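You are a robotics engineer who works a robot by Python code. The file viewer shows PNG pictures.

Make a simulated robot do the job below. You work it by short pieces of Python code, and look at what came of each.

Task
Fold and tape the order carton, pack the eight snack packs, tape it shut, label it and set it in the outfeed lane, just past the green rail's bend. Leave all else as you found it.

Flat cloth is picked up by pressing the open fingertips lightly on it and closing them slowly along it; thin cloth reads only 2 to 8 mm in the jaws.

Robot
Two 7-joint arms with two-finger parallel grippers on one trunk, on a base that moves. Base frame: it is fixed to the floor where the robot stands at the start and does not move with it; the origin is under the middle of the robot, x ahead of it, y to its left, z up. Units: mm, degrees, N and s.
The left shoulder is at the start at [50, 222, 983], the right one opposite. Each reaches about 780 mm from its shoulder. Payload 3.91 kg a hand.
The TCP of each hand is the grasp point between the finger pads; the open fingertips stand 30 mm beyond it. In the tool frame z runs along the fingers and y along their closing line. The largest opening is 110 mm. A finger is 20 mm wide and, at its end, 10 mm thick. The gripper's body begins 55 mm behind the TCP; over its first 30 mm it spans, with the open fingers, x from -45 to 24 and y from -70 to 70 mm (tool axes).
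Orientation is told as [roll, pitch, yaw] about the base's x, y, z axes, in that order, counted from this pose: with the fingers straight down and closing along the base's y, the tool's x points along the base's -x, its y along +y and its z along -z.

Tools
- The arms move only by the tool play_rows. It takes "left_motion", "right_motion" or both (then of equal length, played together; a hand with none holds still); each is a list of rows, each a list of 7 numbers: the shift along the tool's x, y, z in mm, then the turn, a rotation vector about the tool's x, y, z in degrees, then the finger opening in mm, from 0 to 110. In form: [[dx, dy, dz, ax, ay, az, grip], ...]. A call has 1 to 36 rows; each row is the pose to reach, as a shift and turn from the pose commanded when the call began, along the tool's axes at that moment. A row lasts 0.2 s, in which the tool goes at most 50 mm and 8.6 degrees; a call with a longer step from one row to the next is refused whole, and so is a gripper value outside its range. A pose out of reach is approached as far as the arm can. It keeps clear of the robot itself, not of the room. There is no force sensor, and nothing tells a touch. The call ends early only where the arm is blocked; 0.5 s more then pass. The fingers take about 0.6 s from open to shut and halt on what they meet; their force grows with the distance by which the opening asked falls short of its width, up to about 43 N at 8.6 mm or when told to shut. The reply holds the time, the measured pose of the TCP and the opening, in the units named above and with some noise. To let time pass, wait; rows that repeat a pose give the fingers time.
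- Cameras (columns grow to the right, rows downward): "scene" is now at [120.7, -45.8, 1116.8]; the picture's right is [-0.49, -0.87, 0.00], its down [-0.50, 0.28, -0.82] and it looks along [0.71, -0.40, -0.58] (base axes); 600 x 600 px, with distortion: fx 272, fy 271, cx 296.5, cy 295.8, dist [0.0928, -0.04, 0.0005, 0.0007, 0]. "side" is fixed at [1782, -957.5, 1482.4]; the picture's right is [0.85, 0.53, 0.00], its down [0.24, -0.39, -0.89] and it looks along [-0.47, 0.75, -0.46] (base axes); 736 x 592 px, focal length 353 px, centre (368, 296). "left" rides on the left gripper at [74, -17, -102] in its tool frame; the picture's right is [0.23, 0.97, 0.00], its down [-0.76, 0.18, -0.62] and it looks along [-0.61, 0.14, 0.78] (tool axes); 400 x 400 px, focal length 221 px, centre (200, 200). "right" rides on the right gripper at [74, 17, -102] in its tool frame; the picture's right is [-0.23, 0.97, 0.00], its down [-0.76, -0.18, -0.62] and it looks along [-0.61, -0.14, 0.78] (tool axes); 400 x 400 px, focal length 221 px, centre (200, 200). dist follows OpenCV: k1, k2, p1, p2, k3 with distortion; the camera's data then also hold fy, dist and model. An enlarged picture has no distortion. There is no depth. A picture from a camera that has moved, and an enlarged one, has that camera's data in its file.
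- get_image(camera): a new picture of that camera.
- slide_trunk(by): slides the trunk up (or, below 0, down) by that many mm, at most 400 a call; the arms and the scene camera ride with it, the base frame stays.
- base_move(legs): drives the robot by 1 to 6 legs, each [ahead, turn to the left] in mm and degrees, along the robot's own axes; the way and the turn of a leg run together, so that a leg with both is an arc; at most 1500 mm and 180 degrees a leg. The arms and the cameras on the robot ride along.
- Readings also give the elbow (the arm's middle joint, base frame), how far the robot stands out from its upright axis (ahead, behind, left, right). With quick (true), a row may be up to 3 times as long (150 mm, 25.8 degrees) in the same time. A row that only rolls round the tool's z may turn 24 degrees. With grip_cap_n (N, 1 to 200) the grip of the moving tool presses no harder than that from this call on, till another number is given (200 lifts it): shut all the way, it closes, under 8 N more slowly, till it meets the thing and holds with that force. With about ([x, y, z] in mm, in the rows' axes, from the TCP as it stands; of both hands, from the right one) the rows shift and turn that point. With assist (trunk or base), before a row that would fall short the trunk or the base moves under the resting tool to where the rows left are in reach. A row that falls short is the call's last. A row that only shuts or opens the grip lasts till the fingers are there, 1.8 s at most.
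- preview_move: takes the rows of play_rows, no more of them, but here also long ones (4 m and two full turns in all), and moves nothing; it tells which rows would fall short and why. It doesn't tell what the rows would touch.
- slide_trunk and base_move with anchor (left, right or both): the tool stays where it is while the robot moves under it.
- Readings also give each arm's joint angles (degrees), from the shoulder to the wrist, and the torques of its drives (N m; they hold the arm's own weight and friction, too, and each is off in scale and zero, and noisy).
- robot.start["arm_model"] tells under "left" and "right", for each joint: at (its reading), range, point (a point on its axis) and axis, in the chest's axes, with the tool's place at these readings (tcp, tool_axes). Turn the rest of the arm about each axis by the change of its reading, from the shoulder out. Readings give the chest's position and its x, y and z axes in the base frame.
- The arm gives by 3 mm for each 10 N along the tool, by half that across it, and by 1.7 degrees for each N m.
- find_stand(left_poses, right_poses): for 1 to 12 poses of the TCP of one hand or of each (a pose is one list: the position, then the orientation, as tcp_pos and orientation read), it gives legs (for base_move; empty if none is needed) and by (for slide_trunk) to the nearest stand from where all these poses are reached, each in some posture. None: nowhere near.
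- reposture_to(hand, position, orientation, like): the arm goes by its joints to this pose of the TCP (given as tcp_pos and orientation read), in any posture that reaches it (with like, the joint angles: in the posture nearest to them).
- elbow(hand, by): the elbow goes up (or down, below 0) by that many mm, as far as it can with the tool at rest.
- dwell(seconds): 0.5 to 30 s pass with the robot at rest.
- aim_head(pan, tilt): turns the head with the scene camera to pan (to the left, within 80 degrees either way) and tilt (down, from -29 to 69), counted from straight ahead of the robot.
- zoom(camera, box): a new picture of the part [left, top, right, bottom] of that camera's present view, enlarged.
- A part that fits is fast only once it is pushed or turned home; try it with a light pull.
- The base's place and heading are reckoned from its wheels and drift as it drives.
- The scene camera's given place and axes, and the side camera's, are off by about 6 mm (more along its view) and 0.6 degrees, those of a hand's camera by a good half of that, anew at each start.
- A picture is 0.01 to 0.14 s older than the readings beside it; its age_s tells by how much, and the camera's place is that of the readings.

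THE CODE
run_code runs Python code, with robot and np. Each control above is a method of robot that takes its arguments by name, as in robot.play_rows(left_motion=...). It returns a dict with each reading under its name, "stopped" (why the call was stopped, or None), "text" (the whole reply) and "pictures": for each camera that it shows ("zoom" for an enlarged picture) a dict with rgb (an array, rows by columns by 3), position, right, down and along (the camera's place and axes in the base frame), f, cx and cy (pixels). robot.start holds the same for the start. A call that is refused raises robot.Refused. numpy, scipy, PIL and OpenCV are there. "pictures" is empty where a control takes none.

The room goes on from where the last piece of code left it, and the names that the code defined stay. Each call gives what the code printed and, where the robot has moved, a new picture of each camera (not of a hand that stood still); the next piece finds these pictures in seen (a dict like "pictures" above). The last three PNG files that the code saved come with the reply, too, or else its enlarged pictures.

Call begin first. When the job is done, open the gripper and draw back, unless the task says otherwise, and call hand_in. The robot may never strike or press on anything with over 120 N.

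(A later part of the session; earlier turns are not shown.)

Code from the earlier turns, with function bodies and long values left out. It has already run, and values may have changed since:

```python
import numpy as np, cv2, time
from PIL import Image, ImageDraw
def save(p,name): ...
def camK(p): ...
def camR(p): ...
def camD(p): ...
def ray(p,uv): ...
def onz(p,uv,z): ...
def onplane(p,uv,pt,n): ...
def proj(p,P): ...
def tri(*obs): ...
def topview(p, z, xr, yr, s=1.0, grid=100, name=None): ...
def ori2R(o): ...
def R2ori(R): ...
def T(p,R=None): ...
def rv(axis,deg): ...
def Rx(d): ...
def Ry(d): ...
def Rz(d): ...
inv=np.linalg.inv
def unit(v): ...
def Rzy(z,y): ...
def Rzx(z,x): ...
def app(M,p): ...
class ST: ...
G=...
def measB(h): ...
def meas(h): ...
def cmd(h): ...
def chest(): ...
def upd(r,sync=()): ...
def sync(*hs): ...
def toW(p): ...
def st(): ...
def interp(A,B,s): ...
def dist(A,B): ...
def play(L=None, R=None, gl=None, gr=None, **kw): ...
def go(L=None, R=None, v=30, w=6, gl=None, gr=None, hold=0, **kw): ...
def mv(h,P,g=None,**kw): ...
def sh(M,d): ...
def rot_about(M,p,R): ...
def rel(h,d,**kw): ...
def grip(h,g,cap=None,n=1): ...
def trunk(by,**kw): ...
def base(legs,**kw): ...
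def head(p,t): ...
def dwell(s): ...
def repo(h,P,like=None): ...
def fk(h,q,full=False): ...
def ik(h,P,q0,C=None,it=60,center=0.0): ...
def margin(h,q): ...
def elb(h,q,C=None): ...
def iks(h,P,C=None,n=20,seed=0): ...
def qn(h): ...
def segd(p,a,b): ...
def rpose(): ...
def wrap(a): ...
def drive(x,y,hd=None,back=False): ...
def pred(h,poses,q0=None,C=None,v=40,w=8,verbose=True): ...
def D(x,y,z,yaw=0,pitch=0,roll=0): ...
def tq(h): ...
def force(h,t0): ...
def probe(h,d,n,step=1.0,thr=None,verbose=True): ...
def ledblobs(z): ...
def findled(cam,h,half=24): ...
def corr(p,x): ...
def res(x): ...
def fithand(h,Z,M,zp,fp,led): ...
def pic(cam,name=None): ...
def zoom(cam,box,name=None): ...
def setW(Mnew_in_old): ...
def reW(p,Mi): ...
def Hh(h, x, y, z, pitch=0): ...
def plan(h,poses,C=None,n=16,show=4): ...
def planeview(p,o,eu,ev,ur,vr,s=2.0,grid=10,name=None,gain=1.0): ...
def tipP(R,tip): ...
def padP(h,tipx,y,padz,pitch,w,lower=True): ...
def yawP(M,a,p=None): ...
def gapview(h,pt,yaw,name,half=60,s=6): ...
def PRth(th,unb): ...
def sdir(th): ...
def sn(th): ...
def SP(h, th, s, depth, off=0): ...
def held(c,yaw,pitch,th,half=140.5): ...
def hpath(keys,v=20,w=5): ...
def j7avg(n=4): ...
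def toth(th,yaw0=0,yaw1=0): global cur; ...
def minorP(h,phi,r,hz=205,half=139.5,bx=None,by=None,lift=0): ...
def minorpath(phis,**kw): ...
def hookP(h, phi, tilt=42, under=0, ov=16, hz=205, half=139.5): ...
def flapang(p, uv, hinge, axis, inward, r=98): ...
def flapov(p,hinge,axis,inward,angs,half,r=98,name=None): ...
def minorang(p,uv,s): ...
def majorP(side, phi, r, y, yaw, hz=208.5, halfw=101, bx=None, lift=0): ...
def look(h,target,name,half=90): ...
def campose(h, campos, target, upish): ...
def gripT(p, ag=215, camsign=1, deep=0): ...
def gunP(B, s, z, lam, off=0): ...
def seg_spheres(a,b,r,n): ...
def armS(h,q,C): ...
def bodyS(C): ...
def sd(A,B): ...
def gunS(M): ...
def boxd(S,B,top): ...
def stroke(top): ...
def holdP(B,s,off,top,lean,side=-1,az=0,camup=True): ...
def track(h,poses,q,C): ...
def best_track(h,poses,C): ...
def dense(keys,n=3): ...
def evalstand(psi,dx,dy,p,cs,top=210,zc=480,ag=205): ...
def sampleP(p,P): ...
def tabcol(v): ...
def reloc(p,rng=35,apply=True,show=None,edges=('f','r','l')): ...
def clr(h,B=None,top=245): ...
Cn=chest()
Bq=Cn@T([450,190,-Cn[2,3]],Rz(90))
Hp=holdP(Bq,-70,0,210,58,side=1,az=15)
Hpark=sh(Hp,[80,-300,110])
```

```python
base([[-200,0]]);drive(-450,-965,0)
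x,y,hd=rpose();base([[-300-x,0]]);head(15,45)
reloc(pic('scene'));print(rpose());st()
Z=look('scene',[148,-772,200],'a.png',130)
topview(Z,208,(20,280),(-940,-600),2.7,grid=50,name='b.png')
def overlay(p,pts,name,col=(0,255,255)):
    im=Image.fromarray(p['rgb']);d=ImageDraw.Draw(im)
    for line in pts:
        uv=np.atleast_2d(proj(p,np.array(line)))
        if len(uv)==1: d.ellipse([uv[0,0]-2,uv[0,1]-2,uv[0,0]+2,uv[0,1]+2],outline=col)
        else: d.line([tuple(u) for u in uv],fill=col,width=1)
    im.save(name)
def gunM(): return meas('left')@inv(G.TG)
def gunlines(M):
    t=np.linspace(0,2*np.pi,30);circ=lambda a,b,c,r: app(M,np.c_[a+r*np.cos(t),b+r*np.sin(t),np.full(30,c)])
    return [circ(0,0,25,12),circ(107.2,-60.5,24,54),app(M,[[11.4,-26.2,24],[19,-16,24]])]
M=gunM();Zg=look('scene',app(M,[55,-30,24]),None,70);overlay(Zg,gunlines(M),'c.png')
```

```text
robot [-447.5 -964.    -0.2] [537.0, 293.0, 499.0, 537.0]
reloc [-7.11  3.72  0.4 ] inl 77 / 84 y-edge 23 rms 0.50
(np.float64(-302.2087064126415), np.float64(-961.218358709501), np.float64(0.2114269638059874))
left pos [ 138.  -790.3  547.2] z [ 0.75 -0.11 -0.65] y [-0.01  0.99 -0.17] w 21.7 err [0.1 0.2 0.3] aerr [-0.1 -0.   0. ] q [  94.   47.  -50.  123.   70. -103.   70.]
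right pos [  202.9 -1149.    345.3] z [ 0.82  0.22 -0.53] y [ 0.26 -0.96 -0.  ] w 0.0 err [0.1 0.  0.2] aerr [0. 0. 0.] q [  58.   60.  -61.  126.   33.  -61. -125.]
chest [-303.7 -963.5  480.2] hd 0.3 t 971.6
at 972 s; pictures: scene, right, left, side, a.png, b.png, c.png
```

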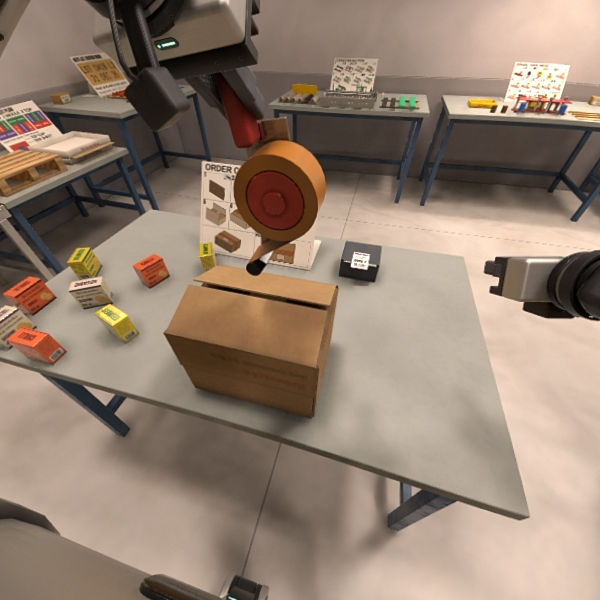

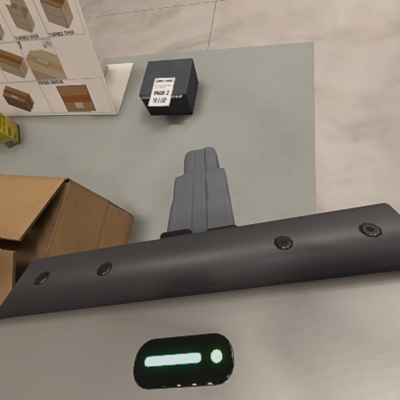

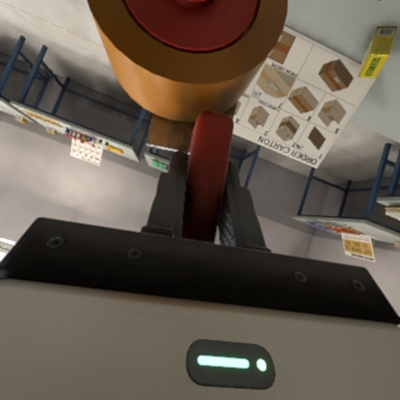

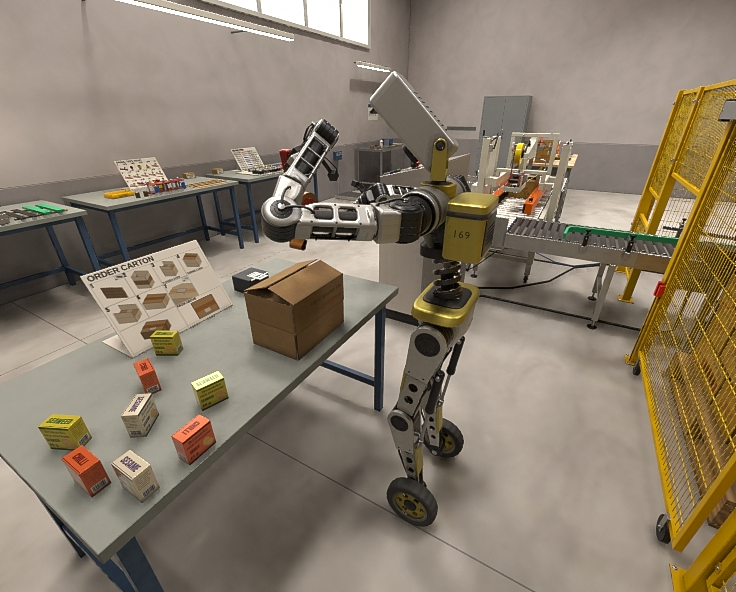

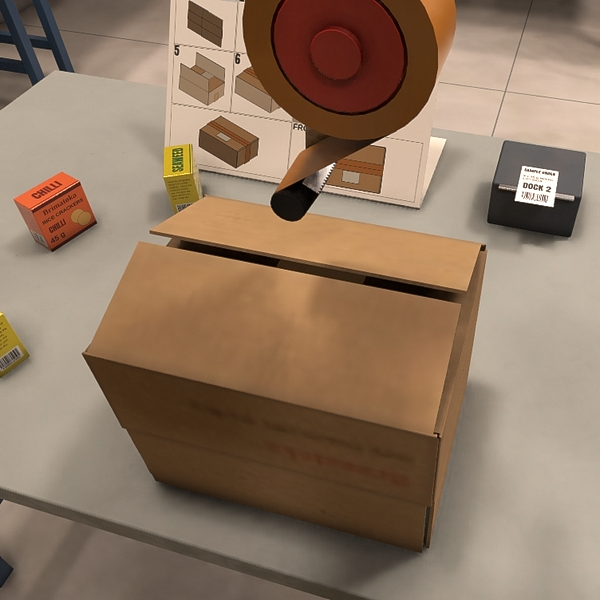

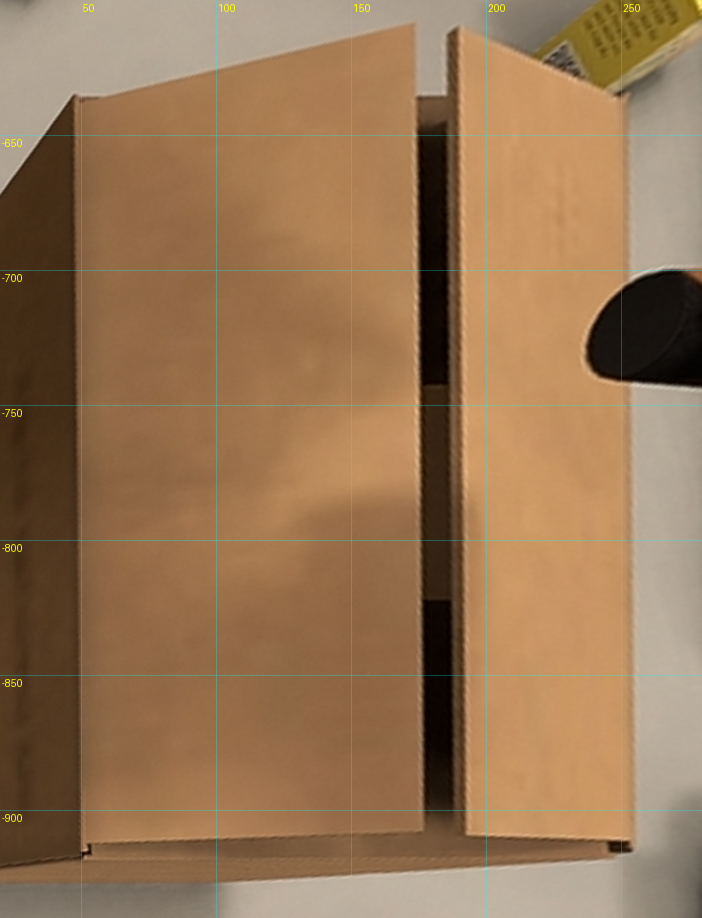

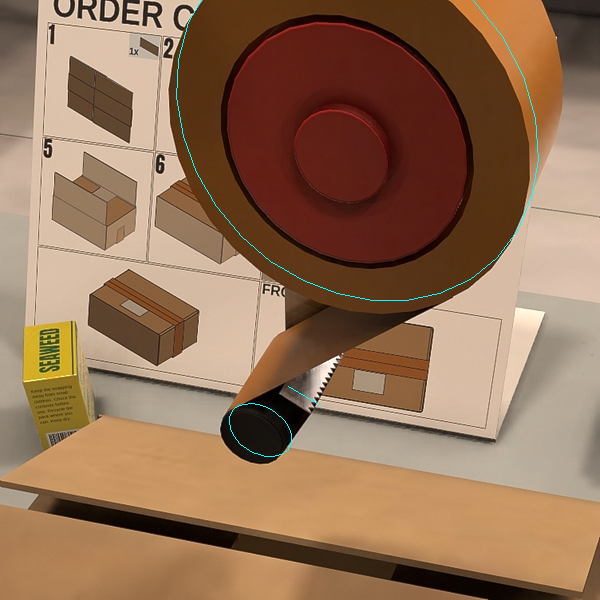

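```python
B=T([151.4,-776,0],Rz(90.5));Bbox=B
def gpose(s,z,lam,off=0): return gunP(B,s,z,lam,off)@G.TG
def gst():
    M=inv(B)@gunM();print('roller s,off,z',M[:3,3].round(1),'lam %.1f'%np.degrees(np.arctan2(M[0,0],M[2,0])),'c',M[:3,2].round(3))
sync()
Pr=campose('right',[70,-1130,330],[150,-930,270],[0,0,1]);print(Pr[:3,3],Pr[:3,2])
Pr=campose('right',[60,-1190,330],[150,-930,280],[0,0,1]);print(Pr[:3,3],Pr[:3,2])
q,w,m=pred('right',[Pr]);ql,w2,m2=pred('left',[gpose(-150,285,-10)])
print(sd(armS('right',q,chest()),np.vstack([armS('left',ql,chest()),gunS(gunP(B,-150,285,-10))])))
```

```text
[  100.36 -1028.63   259.48] [0.44 0.9  0.03]
[   87.51 -1081.62   269.45] [0.39 0.91 0.12]
right [   9.   57.  -40.  112.   -9.   31. -123.] err 0.0 minmargin 15 elb [ -210. -1427.   310.]
left [ 112.    5.  -85.  101.   65. -104.   86.] err 0.0 minmargin 11 elb [  21. -731.  593.]
62.31121859326673
at 972 s; pictures: none, as the robot has not moved
```

```python
mv('left',gpose(-150,285,-10),v=20);mv('right',Pr,g=110,v=20);st();gst()
M=gunM();Zg=look('scene',app(M,[55,-30,24]),None,65);overlay(Zg,gunlines(M),'a.png')
Zr=look('right',app(M,[40,-20,0]),None,100);overlay(Zr,gunlines(M),'b.png')
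```

```text
left pos [ 143.9 -993.3  487.9] z [ 0.74  0.12 -0.66] y [-0.01  0.99  0.17] w 21.7 err [-1.9  1.7 -0.3] aerr [-0.2 -0.   0.2] q [ 116.    6.  -88.  102.   68. -101.   88.]
right pos [   88.4 -1081.6   267.9] z [0.39 0.91 0.12] y [ 0.92 -0.4  -0.01] w 109.9 err [ 0.9  0.  -1.6] aerr [-0.2 -0.1 -0.1] q [   9.   57.  -40.  112.   -8.   31. -124.]
chest [-303.7 -963.6  480.7] hd 0.3 t 976.8
roller s,off,z [-148.9    2.   284.5] lam -9.8 c [-0.  1. -0.]
at 977 s; pictures: scene, right, left, side, a.png, b.png
```

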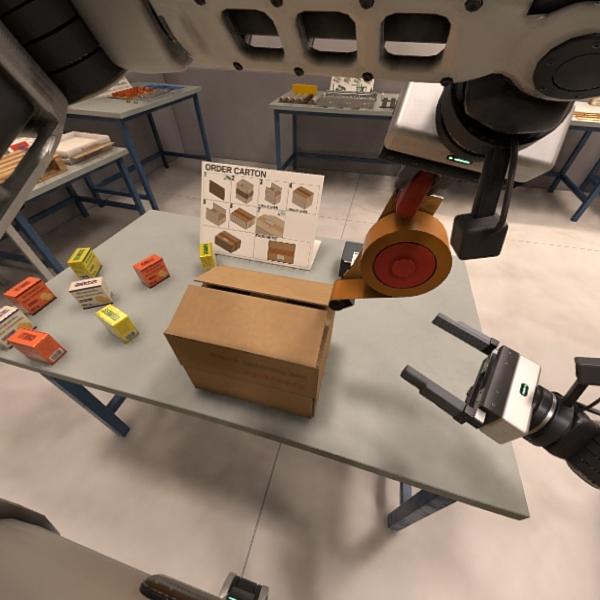

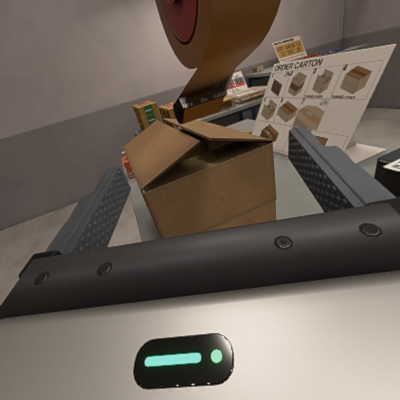

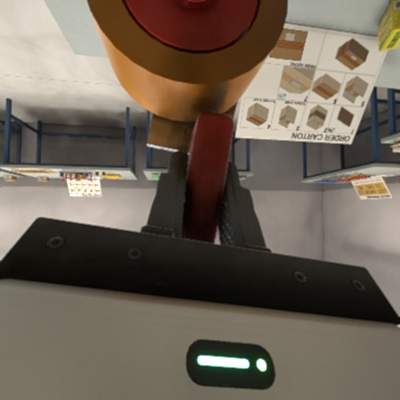

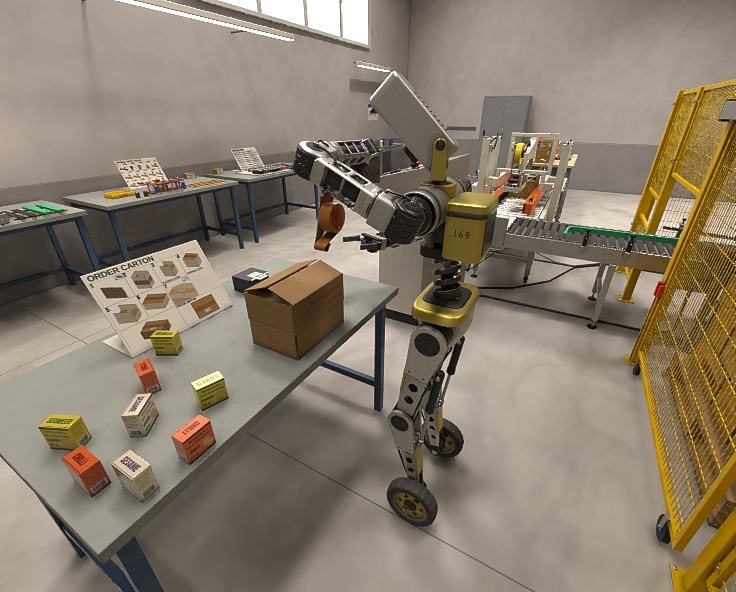

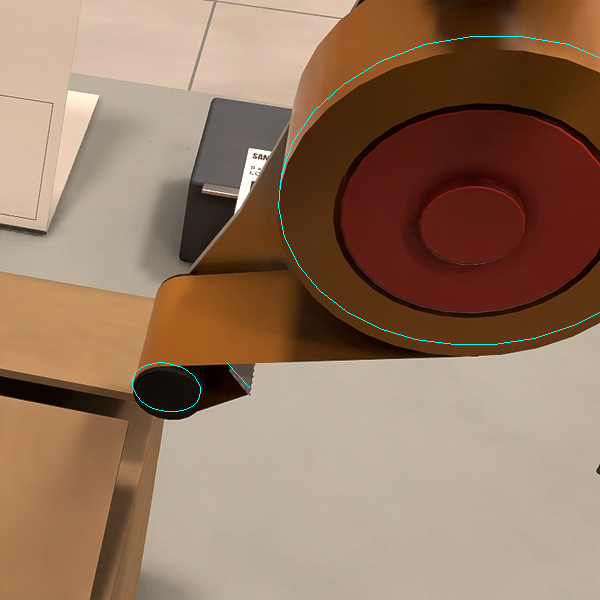

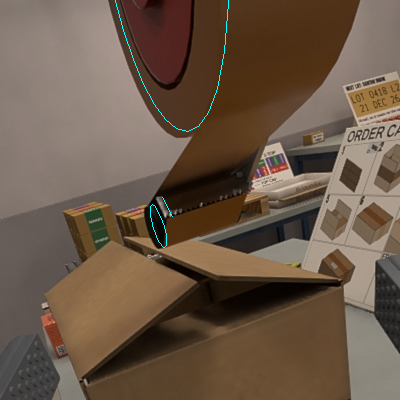

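```python
Mi=inv(M)
for nm,a,b in(('roller',(166,390),(156,226)),('blade',(249,396),(166,216))):
    X,e=tri((Zg,a),(Zr,b));print(nm,app(Mi,X),e)
for c in(24,26,28,30):
    print(c,app(Mi,onplane(Zg,(166,390),app(M,[0,0,c]),M[:3,2])),app(Mi,onplane(Zg,(478,208),app(M,[0,0,c]),M[:3,2])),app(Mi,onplane(Zr,(241,196),app(M,[11,-26,0]),M[:3,1])))
```

```text
roller [ 0.59 -0.01 26.41] [0.16 0.16]
blade [ 12.24 -26.38  27.83] [0.77 0.77]
24 [-2.14 -0.32 24.  ] [106.88 -62.04  24.  ] [ 10.72 -26.   -16.37]
26 [-0.07 -0.08 26.  ] [108.24 -61.39  26.  ] [ 10.72 -26.   -16.37]
28 [ 1.99  0.17 28.  ] [109.6  -60.75  28.  ] [ 10.72 -26.   -16.37]
30 [ 4.06  0.41 30.  ] [110.96 -60.11  30.  ] [ 10.72 -26.   -16.37]
at 977 s; pictures: none, as the robot has not moved
```

```python
G.TG=T([0,0,-2.5])@G.TG   # gun origin at the tape's middle
def hold2(s,off,z,az,lean=60): return holdP(B,s,off,z,lean,side=1,az=az)
def check(Ls,Rs,top=245,verbose=True):
    ql=qn('left');qr=qn('right');C=chest();out=[]
    for Lp,Rp in zip(Ls,Rs):
        ql,wl,ml=pred('left',[Lp],ql,verbose=False);qr,wr,mr=pred('right',[Rp],qr,verbose=False)
        SL=np.vstack([armS('left',ql,C)[3:],gunS(Lp@inv(G.TG))]);SR=armS('right',qr,C)[3:]
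        print('errL %.0f mL %.0f errR %.0f mR %.0f'%(wl,ml,wr,mr),'LR %.0f'%sd(SL,SR),'Lbody %.0f'%sd(SL[5:],bodyS(C)),'Rbox %.0f'%boxd(SR[:8],B,top),qr.round(0),ql.round(0))
Rs=[hold2(-220,90,300,30),hold2(-100,50,290,22),hold2(-15,0,275,22),hold2(-15,0,210,15)]
check([cmd('left')]*4+[gpose(-180,150,-20),gpose(-153,150,-20),gpose(-150,215,-20),gpose(-120,222,-10)],Rs+[Rs[-1]]*4)
```

```text
errL 0 mL 14 errR 37 mR 0 LR 25 Lbody 105 Rbox 215 [  53.   42.  -76.  144.   10.  -82. -115.] [ 115.    6.  -88.  101.   68. -101.   87.]
errL 0 mL 14 errR 0 mR 4 LR 34 Lbody 105 Rbox 150 [  56.    9.  -81.  124.    3.  -96. -110.] [ 115.    6.  -88.  101.   68. -101.   87.]
errL 0 mL 14 errR 0 mR 19 LR 48 Lbody 105 Rbox 100 [  58.   -4.  -81.  100.    2.  -85. -111.] [ 115.    6.  -88.  101.   68. -101.   87.]
errL 0 mL 14 errR 0 mR 16 LR 51 Lbody 105 Rbox 61 [  52.   -7.  -86.   91.   -7.  -84. -103.] [ 115.    6.  -88.  101.   68. -101.   87.]
errL 0 mL 10 errR 0 mR 16 LR -16 Lbody 170 Rbox 61 [  52.   -7.  -86.   91.   -7.  -84. -103.] [  99.  -13. -102.   88.   54. -101.   91.]
errL 0 mL 15 errR 0 mR 16 LR -14 Lbody 169 Rbox 61 [  52.   -7.  -86.   91.   -7.  -84. -103.] [ 101.   -8. -104.   94.   56. -100.   93.]
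errL 0 mL 15 errR 0 mR 16 LR 37 Lbody 149 Rbox 61 [  52.   -7.  -86.   91.   -7.  -84. -103.] [ 110.   -6. -100.   95.   64. -100.   90.]
errL 0 mL 16 errR 0 mR 16 LR 44 Lbody 132 Rbox 61 [  52.   -7.  -86.   91.   -7.  -84. -103.] [108.  11. -93. 111.  60. -99.  92.]
at 977 s; pictures: none, as the robot has not moved
```

```python
NM=['up']*5+['fore%d'%i for i in range(6)]+['tip','pad','fing','body-','body0','body+','cam','flange','wrist']
def worst(ql,qr,Lp):
    C=chest();SL=np.vstack([armS('left',ql,C),gunS(Lp@inv(G.TG))]);SR=armS('right',qr,C)
    Dm=np.linalg.norm(SL[:,None,:3]-SR[None,:,:3],axis=2)-SL[:,None,3]-SR[None,:,3];i,j=np.unravel_index(Dm.argmin(),Dm.shape)
    return round(Dm.min()),(NM+['gun']*30)[i],NM[j],app(inv(B),SL[i,:3]).round(0),app(inv(B),SR[j,:3]).round(0)
for lam in(-20,-10,-3):
    Lp=gpose(-160,150,lam);ql=pred('left',[Lp],verbose=False)[0]
    for s_,az,lean in((-15,15,60),(-15,10,60),(20,15,60)):
        qr=ik('right',hold2(s_,0,210,az,lean),[52,-7,-86,91,-7,-84,-103])[0];print(lam,s_,az,worst(ql,qr,Lp),margin('right',qr).round(0))
```

```text
-20 -15 15 (-11, 'cam', 'fore1', array([-268.,  132.,  352.]), array([-293.,  177.,  306.])) 16.0
-20 -15 10 (-12, 'cam', 'fore1', array([-268.,  132.,  352.]), array([-277.,  182.,  306.])) 13.0
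-20 20 15 (-18, 'cam', 'fore1', array([-268.,  132.,  352.]), array([-259.,  180.,  313.])) 9.0
-10 -15 15 (-8, 'cam', 'fore2', array([-232.,  132.,  367.]), array([-235.,  178.,  311.])) 16.0
-10 -15 10 (-4, 'cam', 'fore2', array([-232.,  132.,  367.]), array([-220.,  182.,  311.])) 13.0
-10 20 15 (-4, 'cam', 'fore2', array([-232.,  132.,  367.]), array([-201.,  180.,  317.])) 9.0
-3 -15 15 (-2, 'cam', 'fore3', array([-205.,  132.,  374.]), array([-178.,  178.,  317.])) 16.0
-3 -15 10 (2, 'cam', 'fore2', array([-205.,  132.,  374.]), array([-220.,  182.,  311.])) 13.0
-3 20 15 (-5, 'cam', 'fore2', array([-205.,  132.,  374.]), array([-201.,  180.,  317.])) 9.0
at 977 s; pictures: none, as the robot has not moved
```

```python
def elbow(h,by): return upd(robot.elbow(hand=h,by=float(by)),())
sync();mv('left',[gpose(-140,350,-5),gpose(0,390,5)],v=25)
Rs=[hold2(-230,20,300,35),hold2(-110,20,290,22),hold2(-15,0,275,22)]
q,w,m=pred('right',Rs)
if w<2: mv('right',Rs,g=110,v=20)
st();print(app(inv(G.W),G.r['right_elbow']))
```

```text
right [  66.   50.  -80.  137.   23.  -59. -118.] err 0.0 minmargin 7 elb [  -60. -1399.   399.]
right [  64.   14.  -84.  122.    9.  -89. -105.] err 0.0 minmargin 7 elb [   12. -1236.   352.]
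right [  64.   -4.  -85.  100.    7.  -85. -105.] err 0.0 minmargin 7 elb [   13. -1146.   351.]
left pos [ 148.1 -790.5  604.3] z [ 0.75 -0.05 -0.66] y [-0.01  1.   -0.08] w 21.7 err [ 1.6 -0.4  0.2] aerr [ 0.4 -0.1 -0.2] q [119.  46. -72. 111.  80. -96.  66.]
right pos [ 131.2 -798.9  301.3] z [ 0.8   0.34 -0.5 ] y [ 0.39 -0.92 -0.  ] w 109.9 err [-0.9  0.2  2.6] aerr [-0.   0.2  0.3] q [  63.   -4.  -84.  100.    6.  -85. -106.]
chest [-302.9 -962.6  480.3] hd 0.3 t 984.1
[   14.63 -1145.55   348.1 ]
at 984 s; pictures: scene, right, left, side
```

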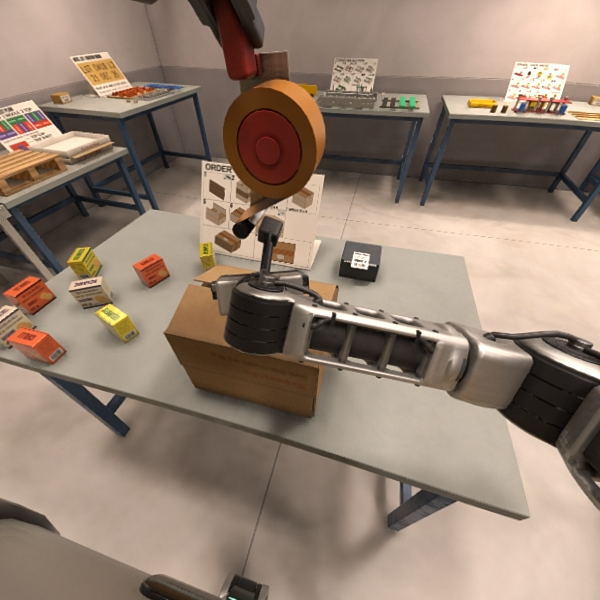

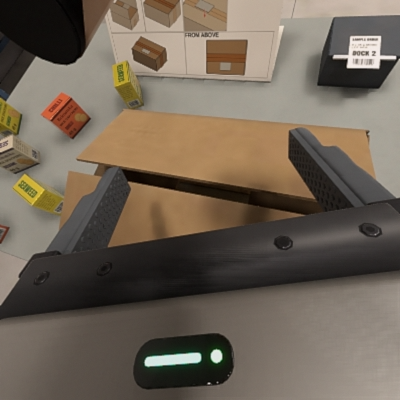

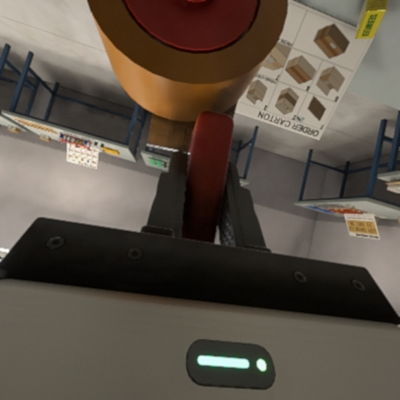

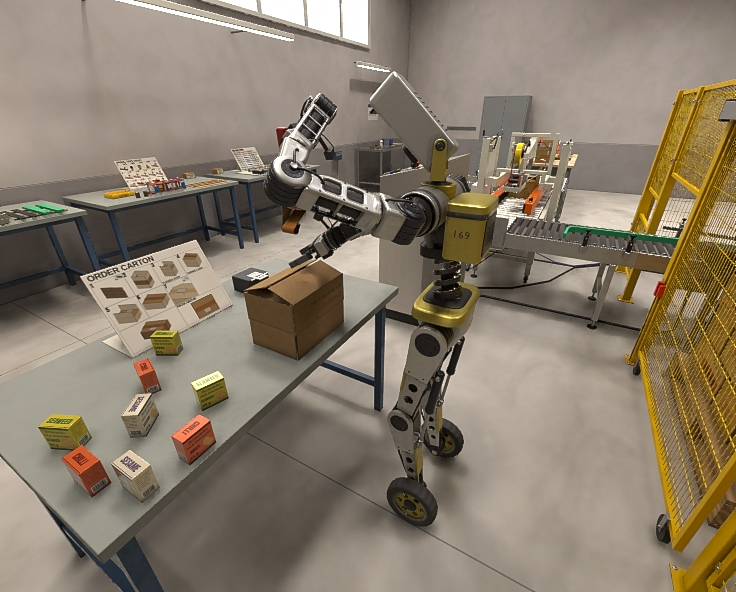

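```python
sync('right')
mv('right',hold2(-15,0,250,22),v=8)
def boxview(p,z,name,sr=(-170,170),orr=(-120,120),s=2.5,Bx=None):
    Bx=B if Bx is None else Bx
    return planeview(p,Bx[:3,3]+[0,0,z],-Bx[:3,0],-Bx[:3,1],(-sr[1],-sr[0]),orr,s,20,name)
boxview(pic('right'),243,'a.png')
mv('right',[hold2(-15,0,238,22),hold2(-15,0,225,18),hold2(-15,0,214,16)],v=3,w=1)
probe('right',[0,0,-1],10,1.5,thr=4)
elbow('right',-70);print(app(inv(G.W),G.r['right_elbow']));st()
boxview(pic('right'),210,'b.png');zoom('side',[220,240,380,370],'c.png');pass
```

```text
0 [ 131.4 -797.   236.2] [ 129.9 -795.8  236.9] lag 0.0 F [0. 0. 0.]
1 [ 131.4 -797.   234.7] [ 130.8 -796.7  235.2] lag -0.2 F [0.5 0.3 0.1]
2 [ 131.4 -797.   233.2] [ 130.9 -796.   234.5] lag 0.6 F [-1.3 -1.3  1. ]
3 [ 131.4 -797.   231.7] [ 130.4 -794.8  232.6] lag 0.2 F [-1.3 -3.2  1. ]
4 [ 131.4 -797.   230.2] [ 130.9 -795.9  231.8] lag 0.9 F [-0.2 -1.4 -0.3]
5 [ 131.4 -797.   228.7] [ 130.7 -795.4  231.4] lag 2.0 F [-1.9 -4.3 -1.5]
6 [ 131.4 -797.   227.2] [ 130.1 -796.4  230. ] lag 2.1 F [-1.6 -2.4 -5. ]
[  -82.77 -1110.53   242.5 ]
left pos [ 146.8 -790.6  603.7] z [ 0.75 -0.05 -0.66] y [-0.    1.   -0.08] w 21.7 err [ 0.3 -0.5 -0.4] aerr [ 0.4 -0.2 -0.3] q [119.  46. -72. 111.  80. -96.  66.]
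right pos [ 129.3 -794.6  230.9] z [ 0.84  0.25 -0.48] y [ 0.28 -0.96 -0.  ] w 109.9 err [-2.1  2.4  3.7] aerr [ 0.4 -1.1 -0.2] q [  34.  -10.  -72.   91.  -22.  -78. -120.]
chest [-302.9 -964.3  479.5] hd 0.3 t 993.1
at 993 s; pictures: scene, right, side, a.png, b.png, c.png
```

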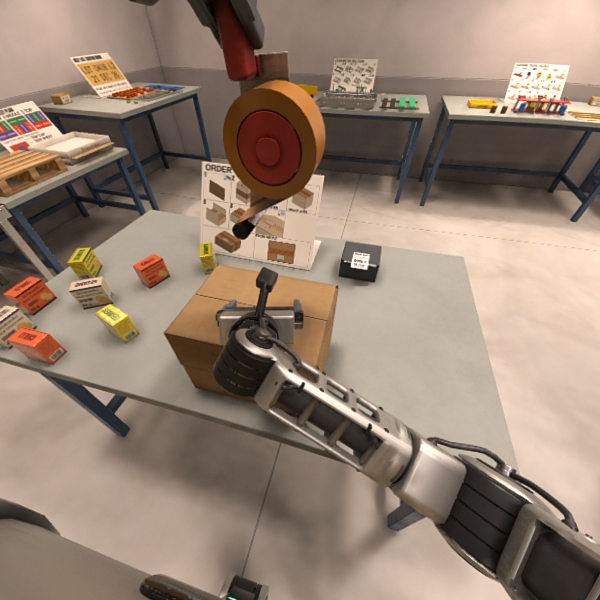

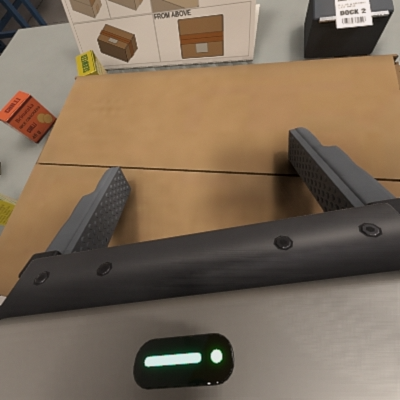

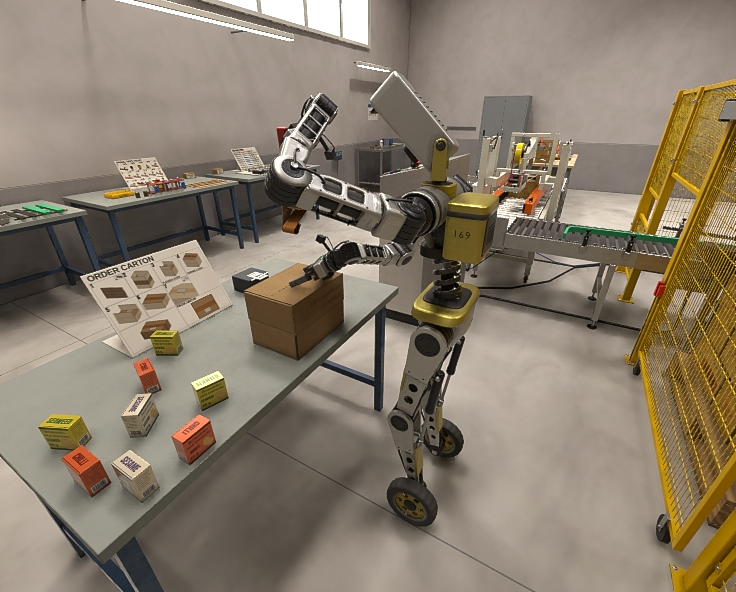

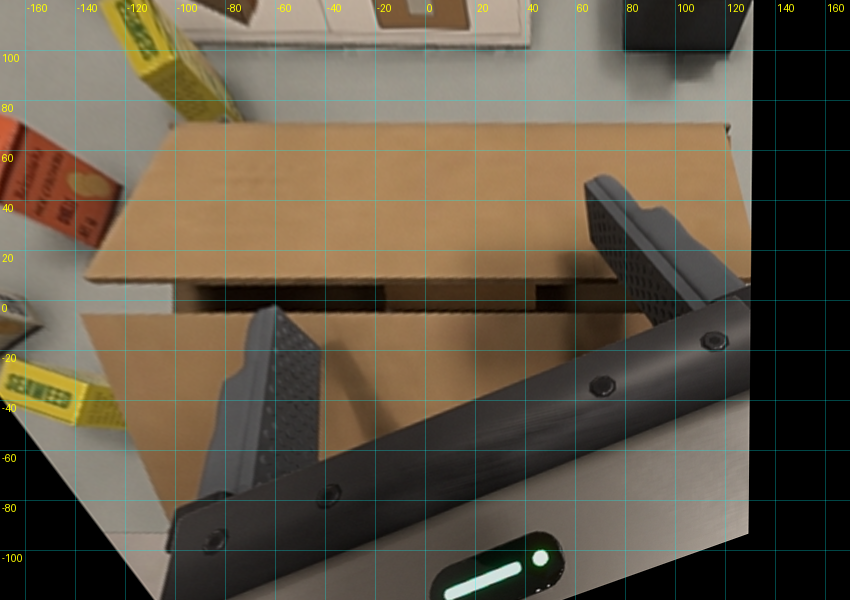

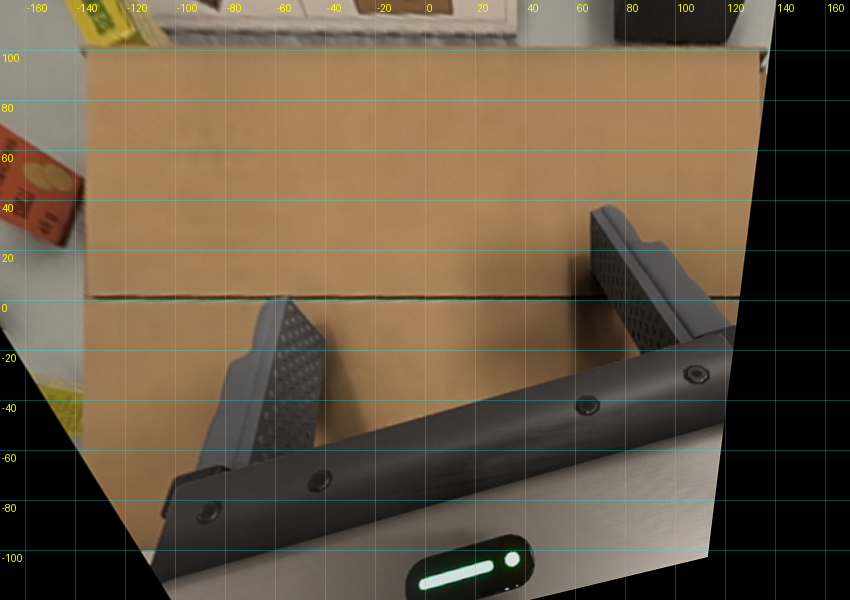

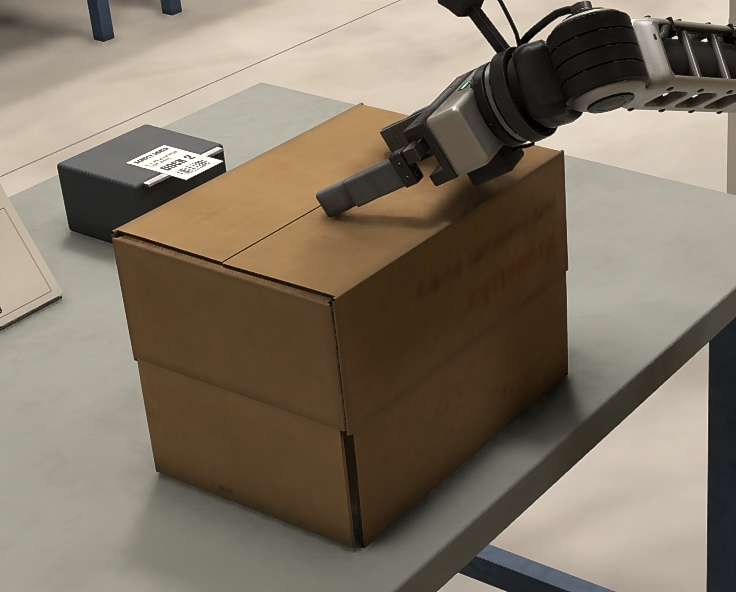

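```python
def gcheck(keys,qr=None):
    ql=qn('left');qr=qn('right') if qr is None else qr
    for k in keys:
        ql,w,m=pred('left',[gpose(*k)],ql,verbose=False)
        print(k,'err %.0f m %.0f'%(w,m),worst(ql,qr,gpose(*k)),'body %.0f'%sd(np.vstack([armS('left',ql,chest())[8:],gunS(gunP(B,*k))]),bodyS(chest())),ql.round(0))
gcheck([(-70,400,0),(-150,350,-10),(-180,280,-15),(-180,215,-15),(-175,150,-15),(-153,150,-15),(-153,210,-15),(-135,222,-15),(-120,220,-10)])
```

```text
(-70, 400, 0) err 0 m 17 (41, 'gun', 'cam', array([-70.,  13., 400.]), array([-35.,  74., 346.])) body 69 [126.  29. -79. 104.  81. -98.  73.]
(-150, 350, -10) err 0 m 17 (82, 'gun', 'cam', array([-150.,   13.,  350.]), array([-35.,  74., 346.])) body 75 [126.   6. -88.  94.  77. -98.  81.]
(-180, 280, -15) err 0 m 17 (75, 'gun', 'body+', array([-180.,   13.,  280.]), array([-78.,  86., 263.])) body 112 [120.  -6. -95.  90.  72. -98.  86.]
(-180, 215, -15) err 0 m 17 (83, 'gun', 'body+', array([-180.,   13.,  215.]), array([-78.,  86., 263.])) body 144 [112.  -6. -98.  94.  65. -97.  92.]
(-175, 150, -15) err 0 m 16 (44, 'cam', 'fore2', array([-265.,  132.,  360.]), array([-228.,  215.,  275.])) body 167 [ 103.   -7. -103.   96.   57.  -97.   97.]
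(-153, 150, -15) err 0 m 19 (40, 'cam', 'fore2', array([-243.,  132.,  360.]), array([-228.,  215.,  275.])) body 168 [ 104.   -3. -104.  101.   57.  -96.   98.]
(-153, 210, -15) err 0 m 18 (66, 'gun', 'body+', array([-153.,   13.,  210.]), array([-78.,  86., 263.])) body 147 [ 112.   -1. -100.  100.   64.  -97.   94.]
(-135, 222, -15) err 0 m 18 (50, 'gun', 'body+', array([-135.,   13.,  222.]), array([-78.,  86., 263.])) body 142 [114.   2. -99. 103.  65. -97.  93.]
(-120, 220, -10) err 0 m 19 (43, 'gun', 'body+', array([-120.,   13.,  220.]), array([-78.,  86., 263.])) body 132 [112.  11. -96. 111.  63. -96.  94.]
at 993 s; pictures: none, as the robot has not moved
```

```python
sync('left')
mv('left',[gpose(*k) for k in[(-70,400,0),(-150,350,-10),(-182,280,-15),(-180,200,-15),(-166,150,-15)]],v=20);gst()
head(0,52)
tl=tq('left')
for s_ in np.arange(-160,-147,1.5):
    mv('left',gpose(s_,150,-15));print(s_,force('left',tl),end=' ');gst()
    if (inv(B)@gunM())[0,3]<s_-3.2: break
look('scene',app(B,[-150,0,170]),'a.png',55);zoom('side',[300,220,380,300],'b.png');pass
```

```text
roller s,off,z [-167.8   -2.6  151.2] lam -14.6 c [-0.  1. -0.]
-160.0 [ 0.69 -0.22 -0.38] roller s,off,z [-163.2    0.2  152.4] lam -14.6 c [ 0.  1. -0.]
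-158.5 [-0.55  0.35  2.02] roller s,off,z [-161.7   -0.3  152.1] lam -14.6 c [0. 1. 0.]
-157.0 [0.04 0.39 0.24] roller s,off,z [-159.6   -1.2  151.5] lam -14.7 c [ 0.  1. -0.]
-155.5 [-0.71  0.84 -0.4 ] roller s,off,z [-159.7   -0.8  151.7] lam -14.7 c [0. 1. 0.]
at 1002 s; pictures: scene, left, side, a.png, b.png
```

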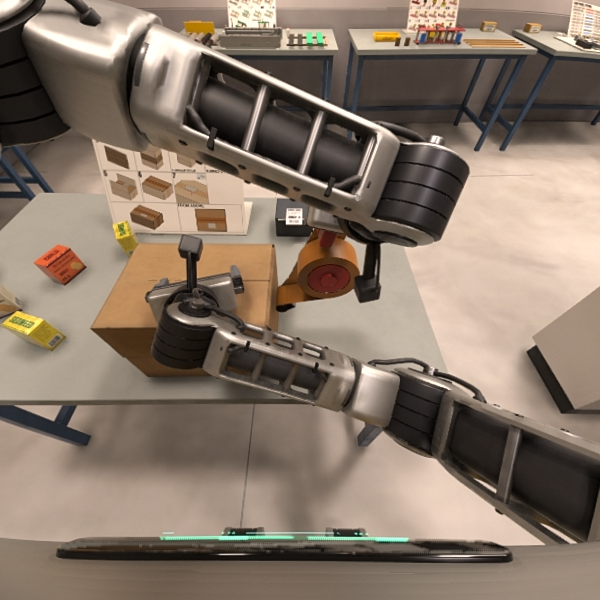

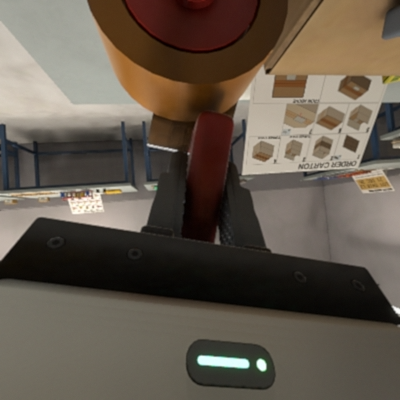

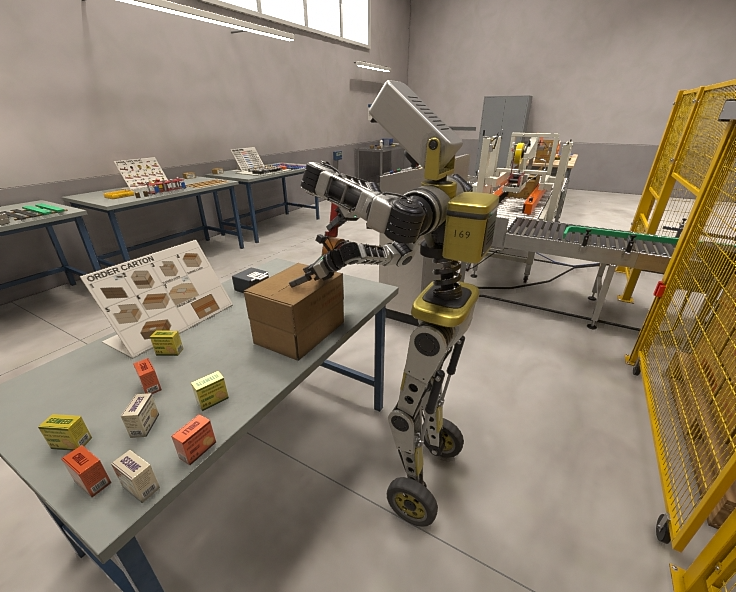

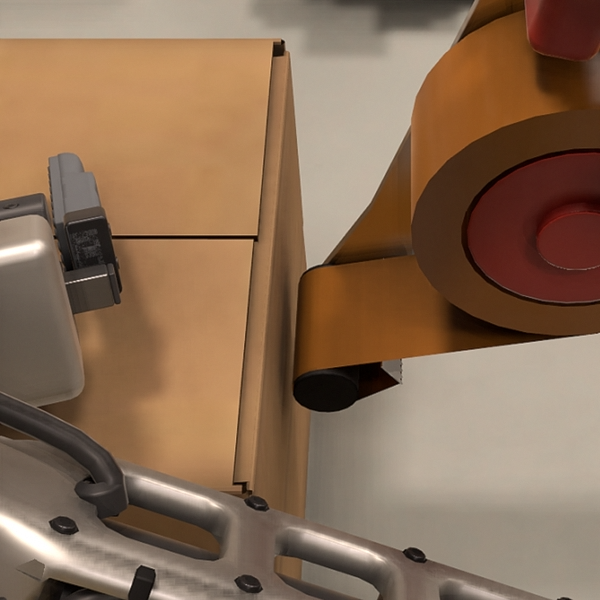

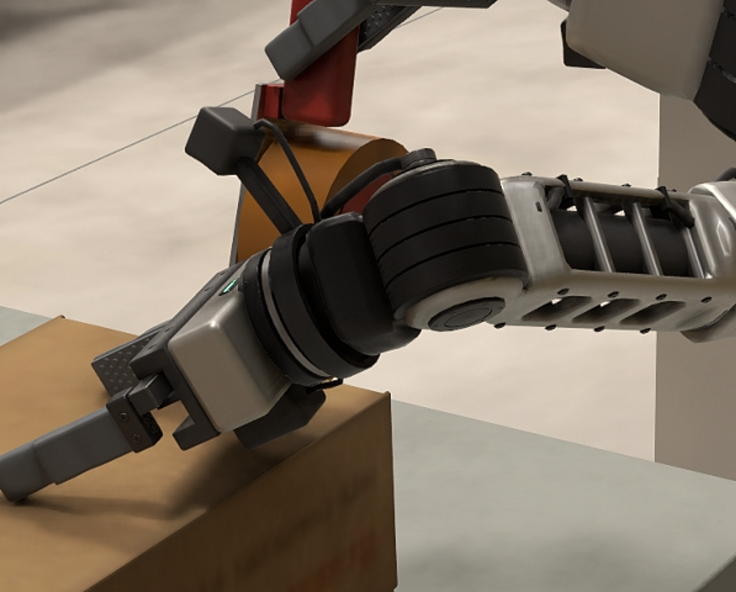

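```python
for s_ in np.arange(-153,-140,1.5):
    mv('left',gpose(s_,150,-15));lag=s_-(inv(B)@gunM())[0,3];print(s_,'lag %.1f'%lag,force('left',tl),tq('left')[4:],end=' ');gst()
    if lag>6.5: break
look('scene',app(B,[-150,0,170]),'a.png',55);pass
```

```text
-153.0 lag 3.0 [-0.64  0.09  0.9 ] [-1.2  -0.52 -0.11] roller s,off,z [-156.    -1.1  151.4] lam -14.6 c [ 0.  1. -0.]
-151.5 lag 3.9 [ 0.36  0.7  -1.08] [-1.1  -0.91 -0.12] roller s,off,z [-155.4   -0.   150.3] lam -14.6 c [-0.01  1.   -0.  ]
-150.0 lag 5.8 [-0.52  3.02 -0.16] [-1.12 -1.03 -0.31] roller s,off,z [-155.8    0.5  151.1] lam -14.3 c [-0.01  1.   -0.  ]
-148.5 lag 5.8 [-2.17  3.73  1.27] [-0.99 -1.31 -0.45] roller s,off,z [-154.3   -0.   150.3] lam -13.9 c [-0.01  1.   -0.  ]
-147.0 lag 8.2 [-1.98  4.61 -0.28] [-0.89 -1.52 -0.56] roller s,off,z [-155.2    0.6  148.3] lam -13.7 c [-0.01  1.    0.  ]
at 1005 s; pictures: scene, left, side, a.png
```

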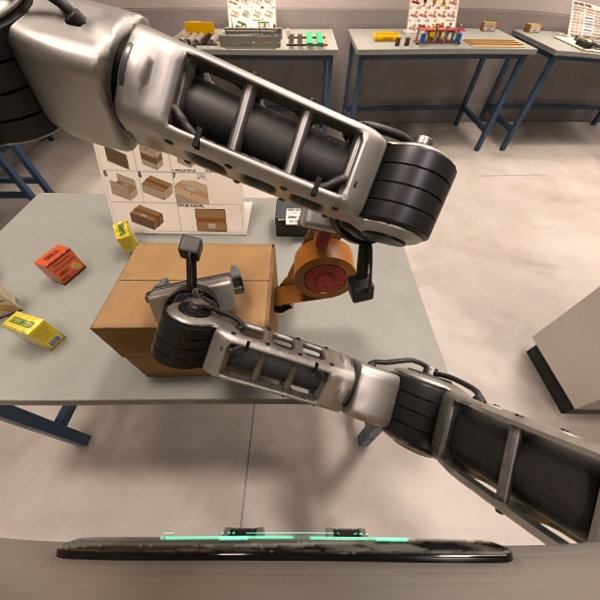

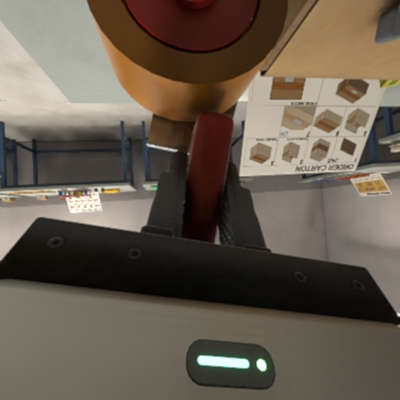

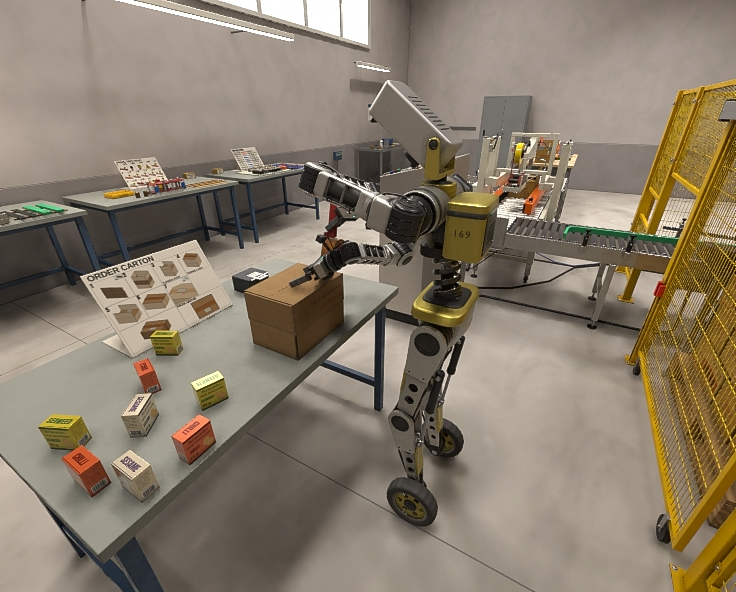

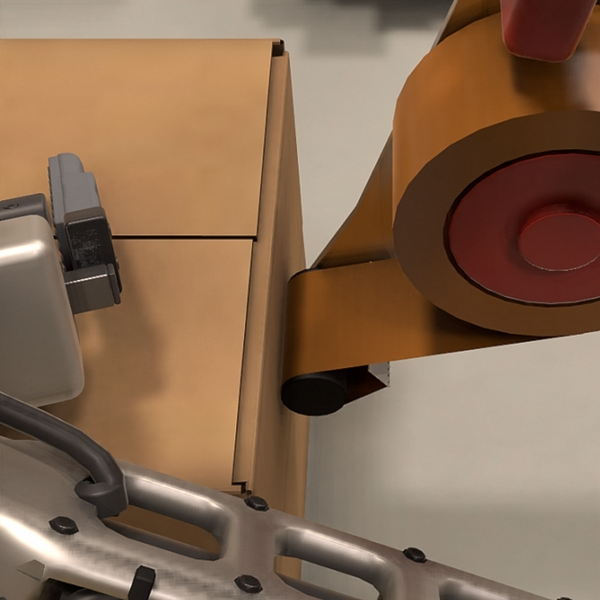

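```python
for z_ in (156,163,170,177):
    mv('left',gpose(-147,z_,-15),v=3);print(z_,force('left',tl),tq('left')[4:],end=' ');gst()
look('scene',app(B,[-150,0,170]),'a.png',55);st()
```

```text
156 [ 1.06  4.33 -0.88] [-0.82 -1.67 -0.68] roller s,off,z [-154.3    0.   155.1] lam -13.6 c [-0.  1.  0.]
163 [-2.15  5.72  1.2 ] [-0.95 -1.7  -0.53] roller s,off,z [-153.2    0.7  163.5] lam -13.8 c [-0.  1.  0.]
170 [-1.37  6.03  1.61] [-0.98 -1.62 -0.63] roller s,off,z [-153.7   -0.7  168.6] lam -13.9 c [-0.01  1.    0.  ]
177 [-0.18  4.13  0.98] [-1.07 -1.58 -0.57] roller s,off,z [-154.7   -0.2  175.9] lam -13.9 c [-0.01  1.    0.  ]
left pos [  149.8 -1013.3   374. ] z [ 0.74  0.17 -0.65] y [-0.01  0.97  0.24] w 21.7 err [ 1.3 -3.9  0.6] aerr [-1.1  0.2  0.3] q [ 107.   -1. -102.  102.   60.  -96.   96.]
right pos [ 129.2 -794.7  231. ] z [ 0.84  0.25 -0.48] y [ 0.28 -0.96 -0.  ] w 109.9 err [-2.2  2.3  3.8] aerr [ 0.4 -1.  -0. ] q [  34.  -10.  -72.   91.  -22.  -78. -120.]
chest [-303.5 -964.7  481.3] hd 0.3 t 1008.3
at 1008 s; pictures: scene, left, side, a.png
```

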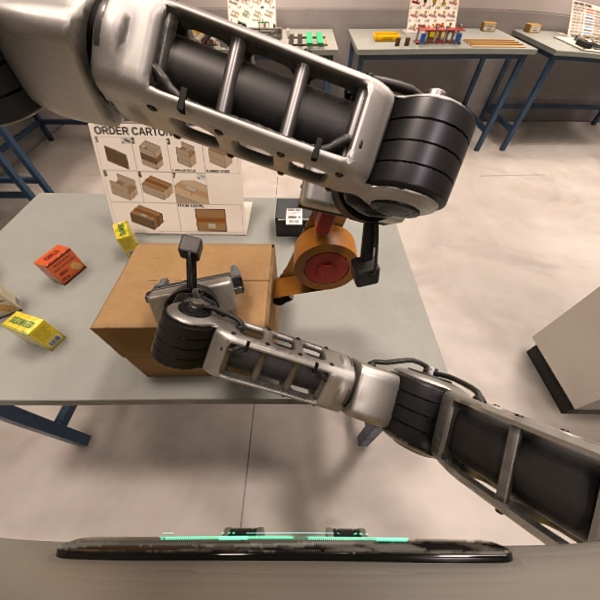

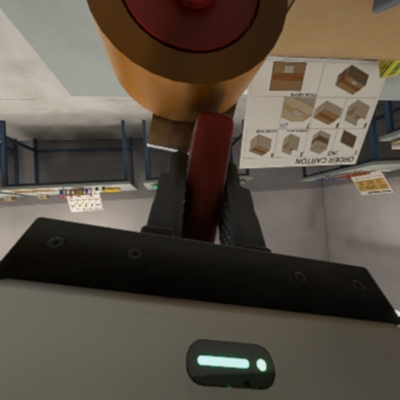

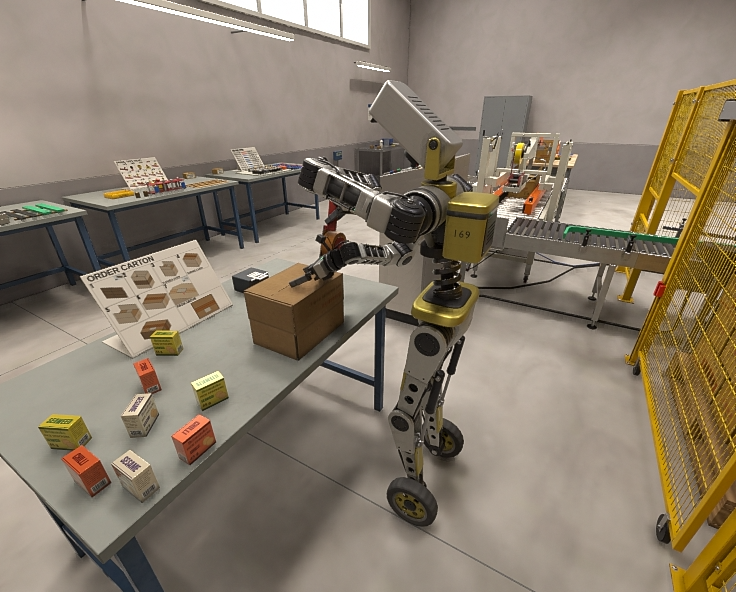

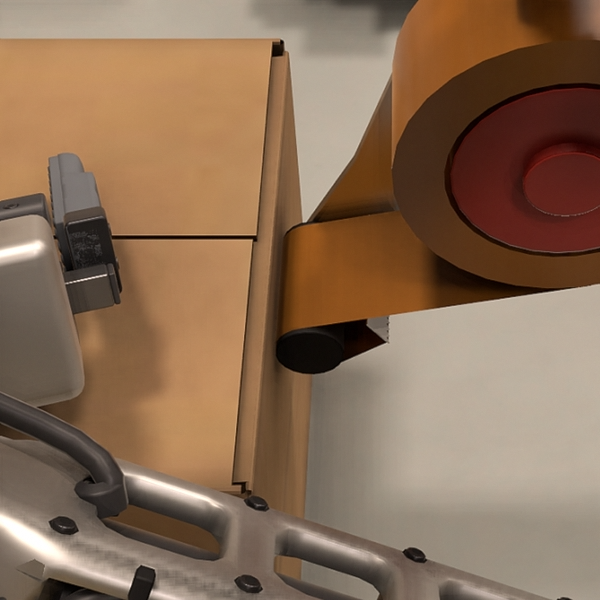

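```python
head(-40,45);p=pic('scene');print(p['position'])
look('scene',app(B,[-145,0,160]),'a.png',45);pass
```

```text
[ -202.37 -1021.22   603.39]
at 1010 s; pictures: scene, side, a.png
```

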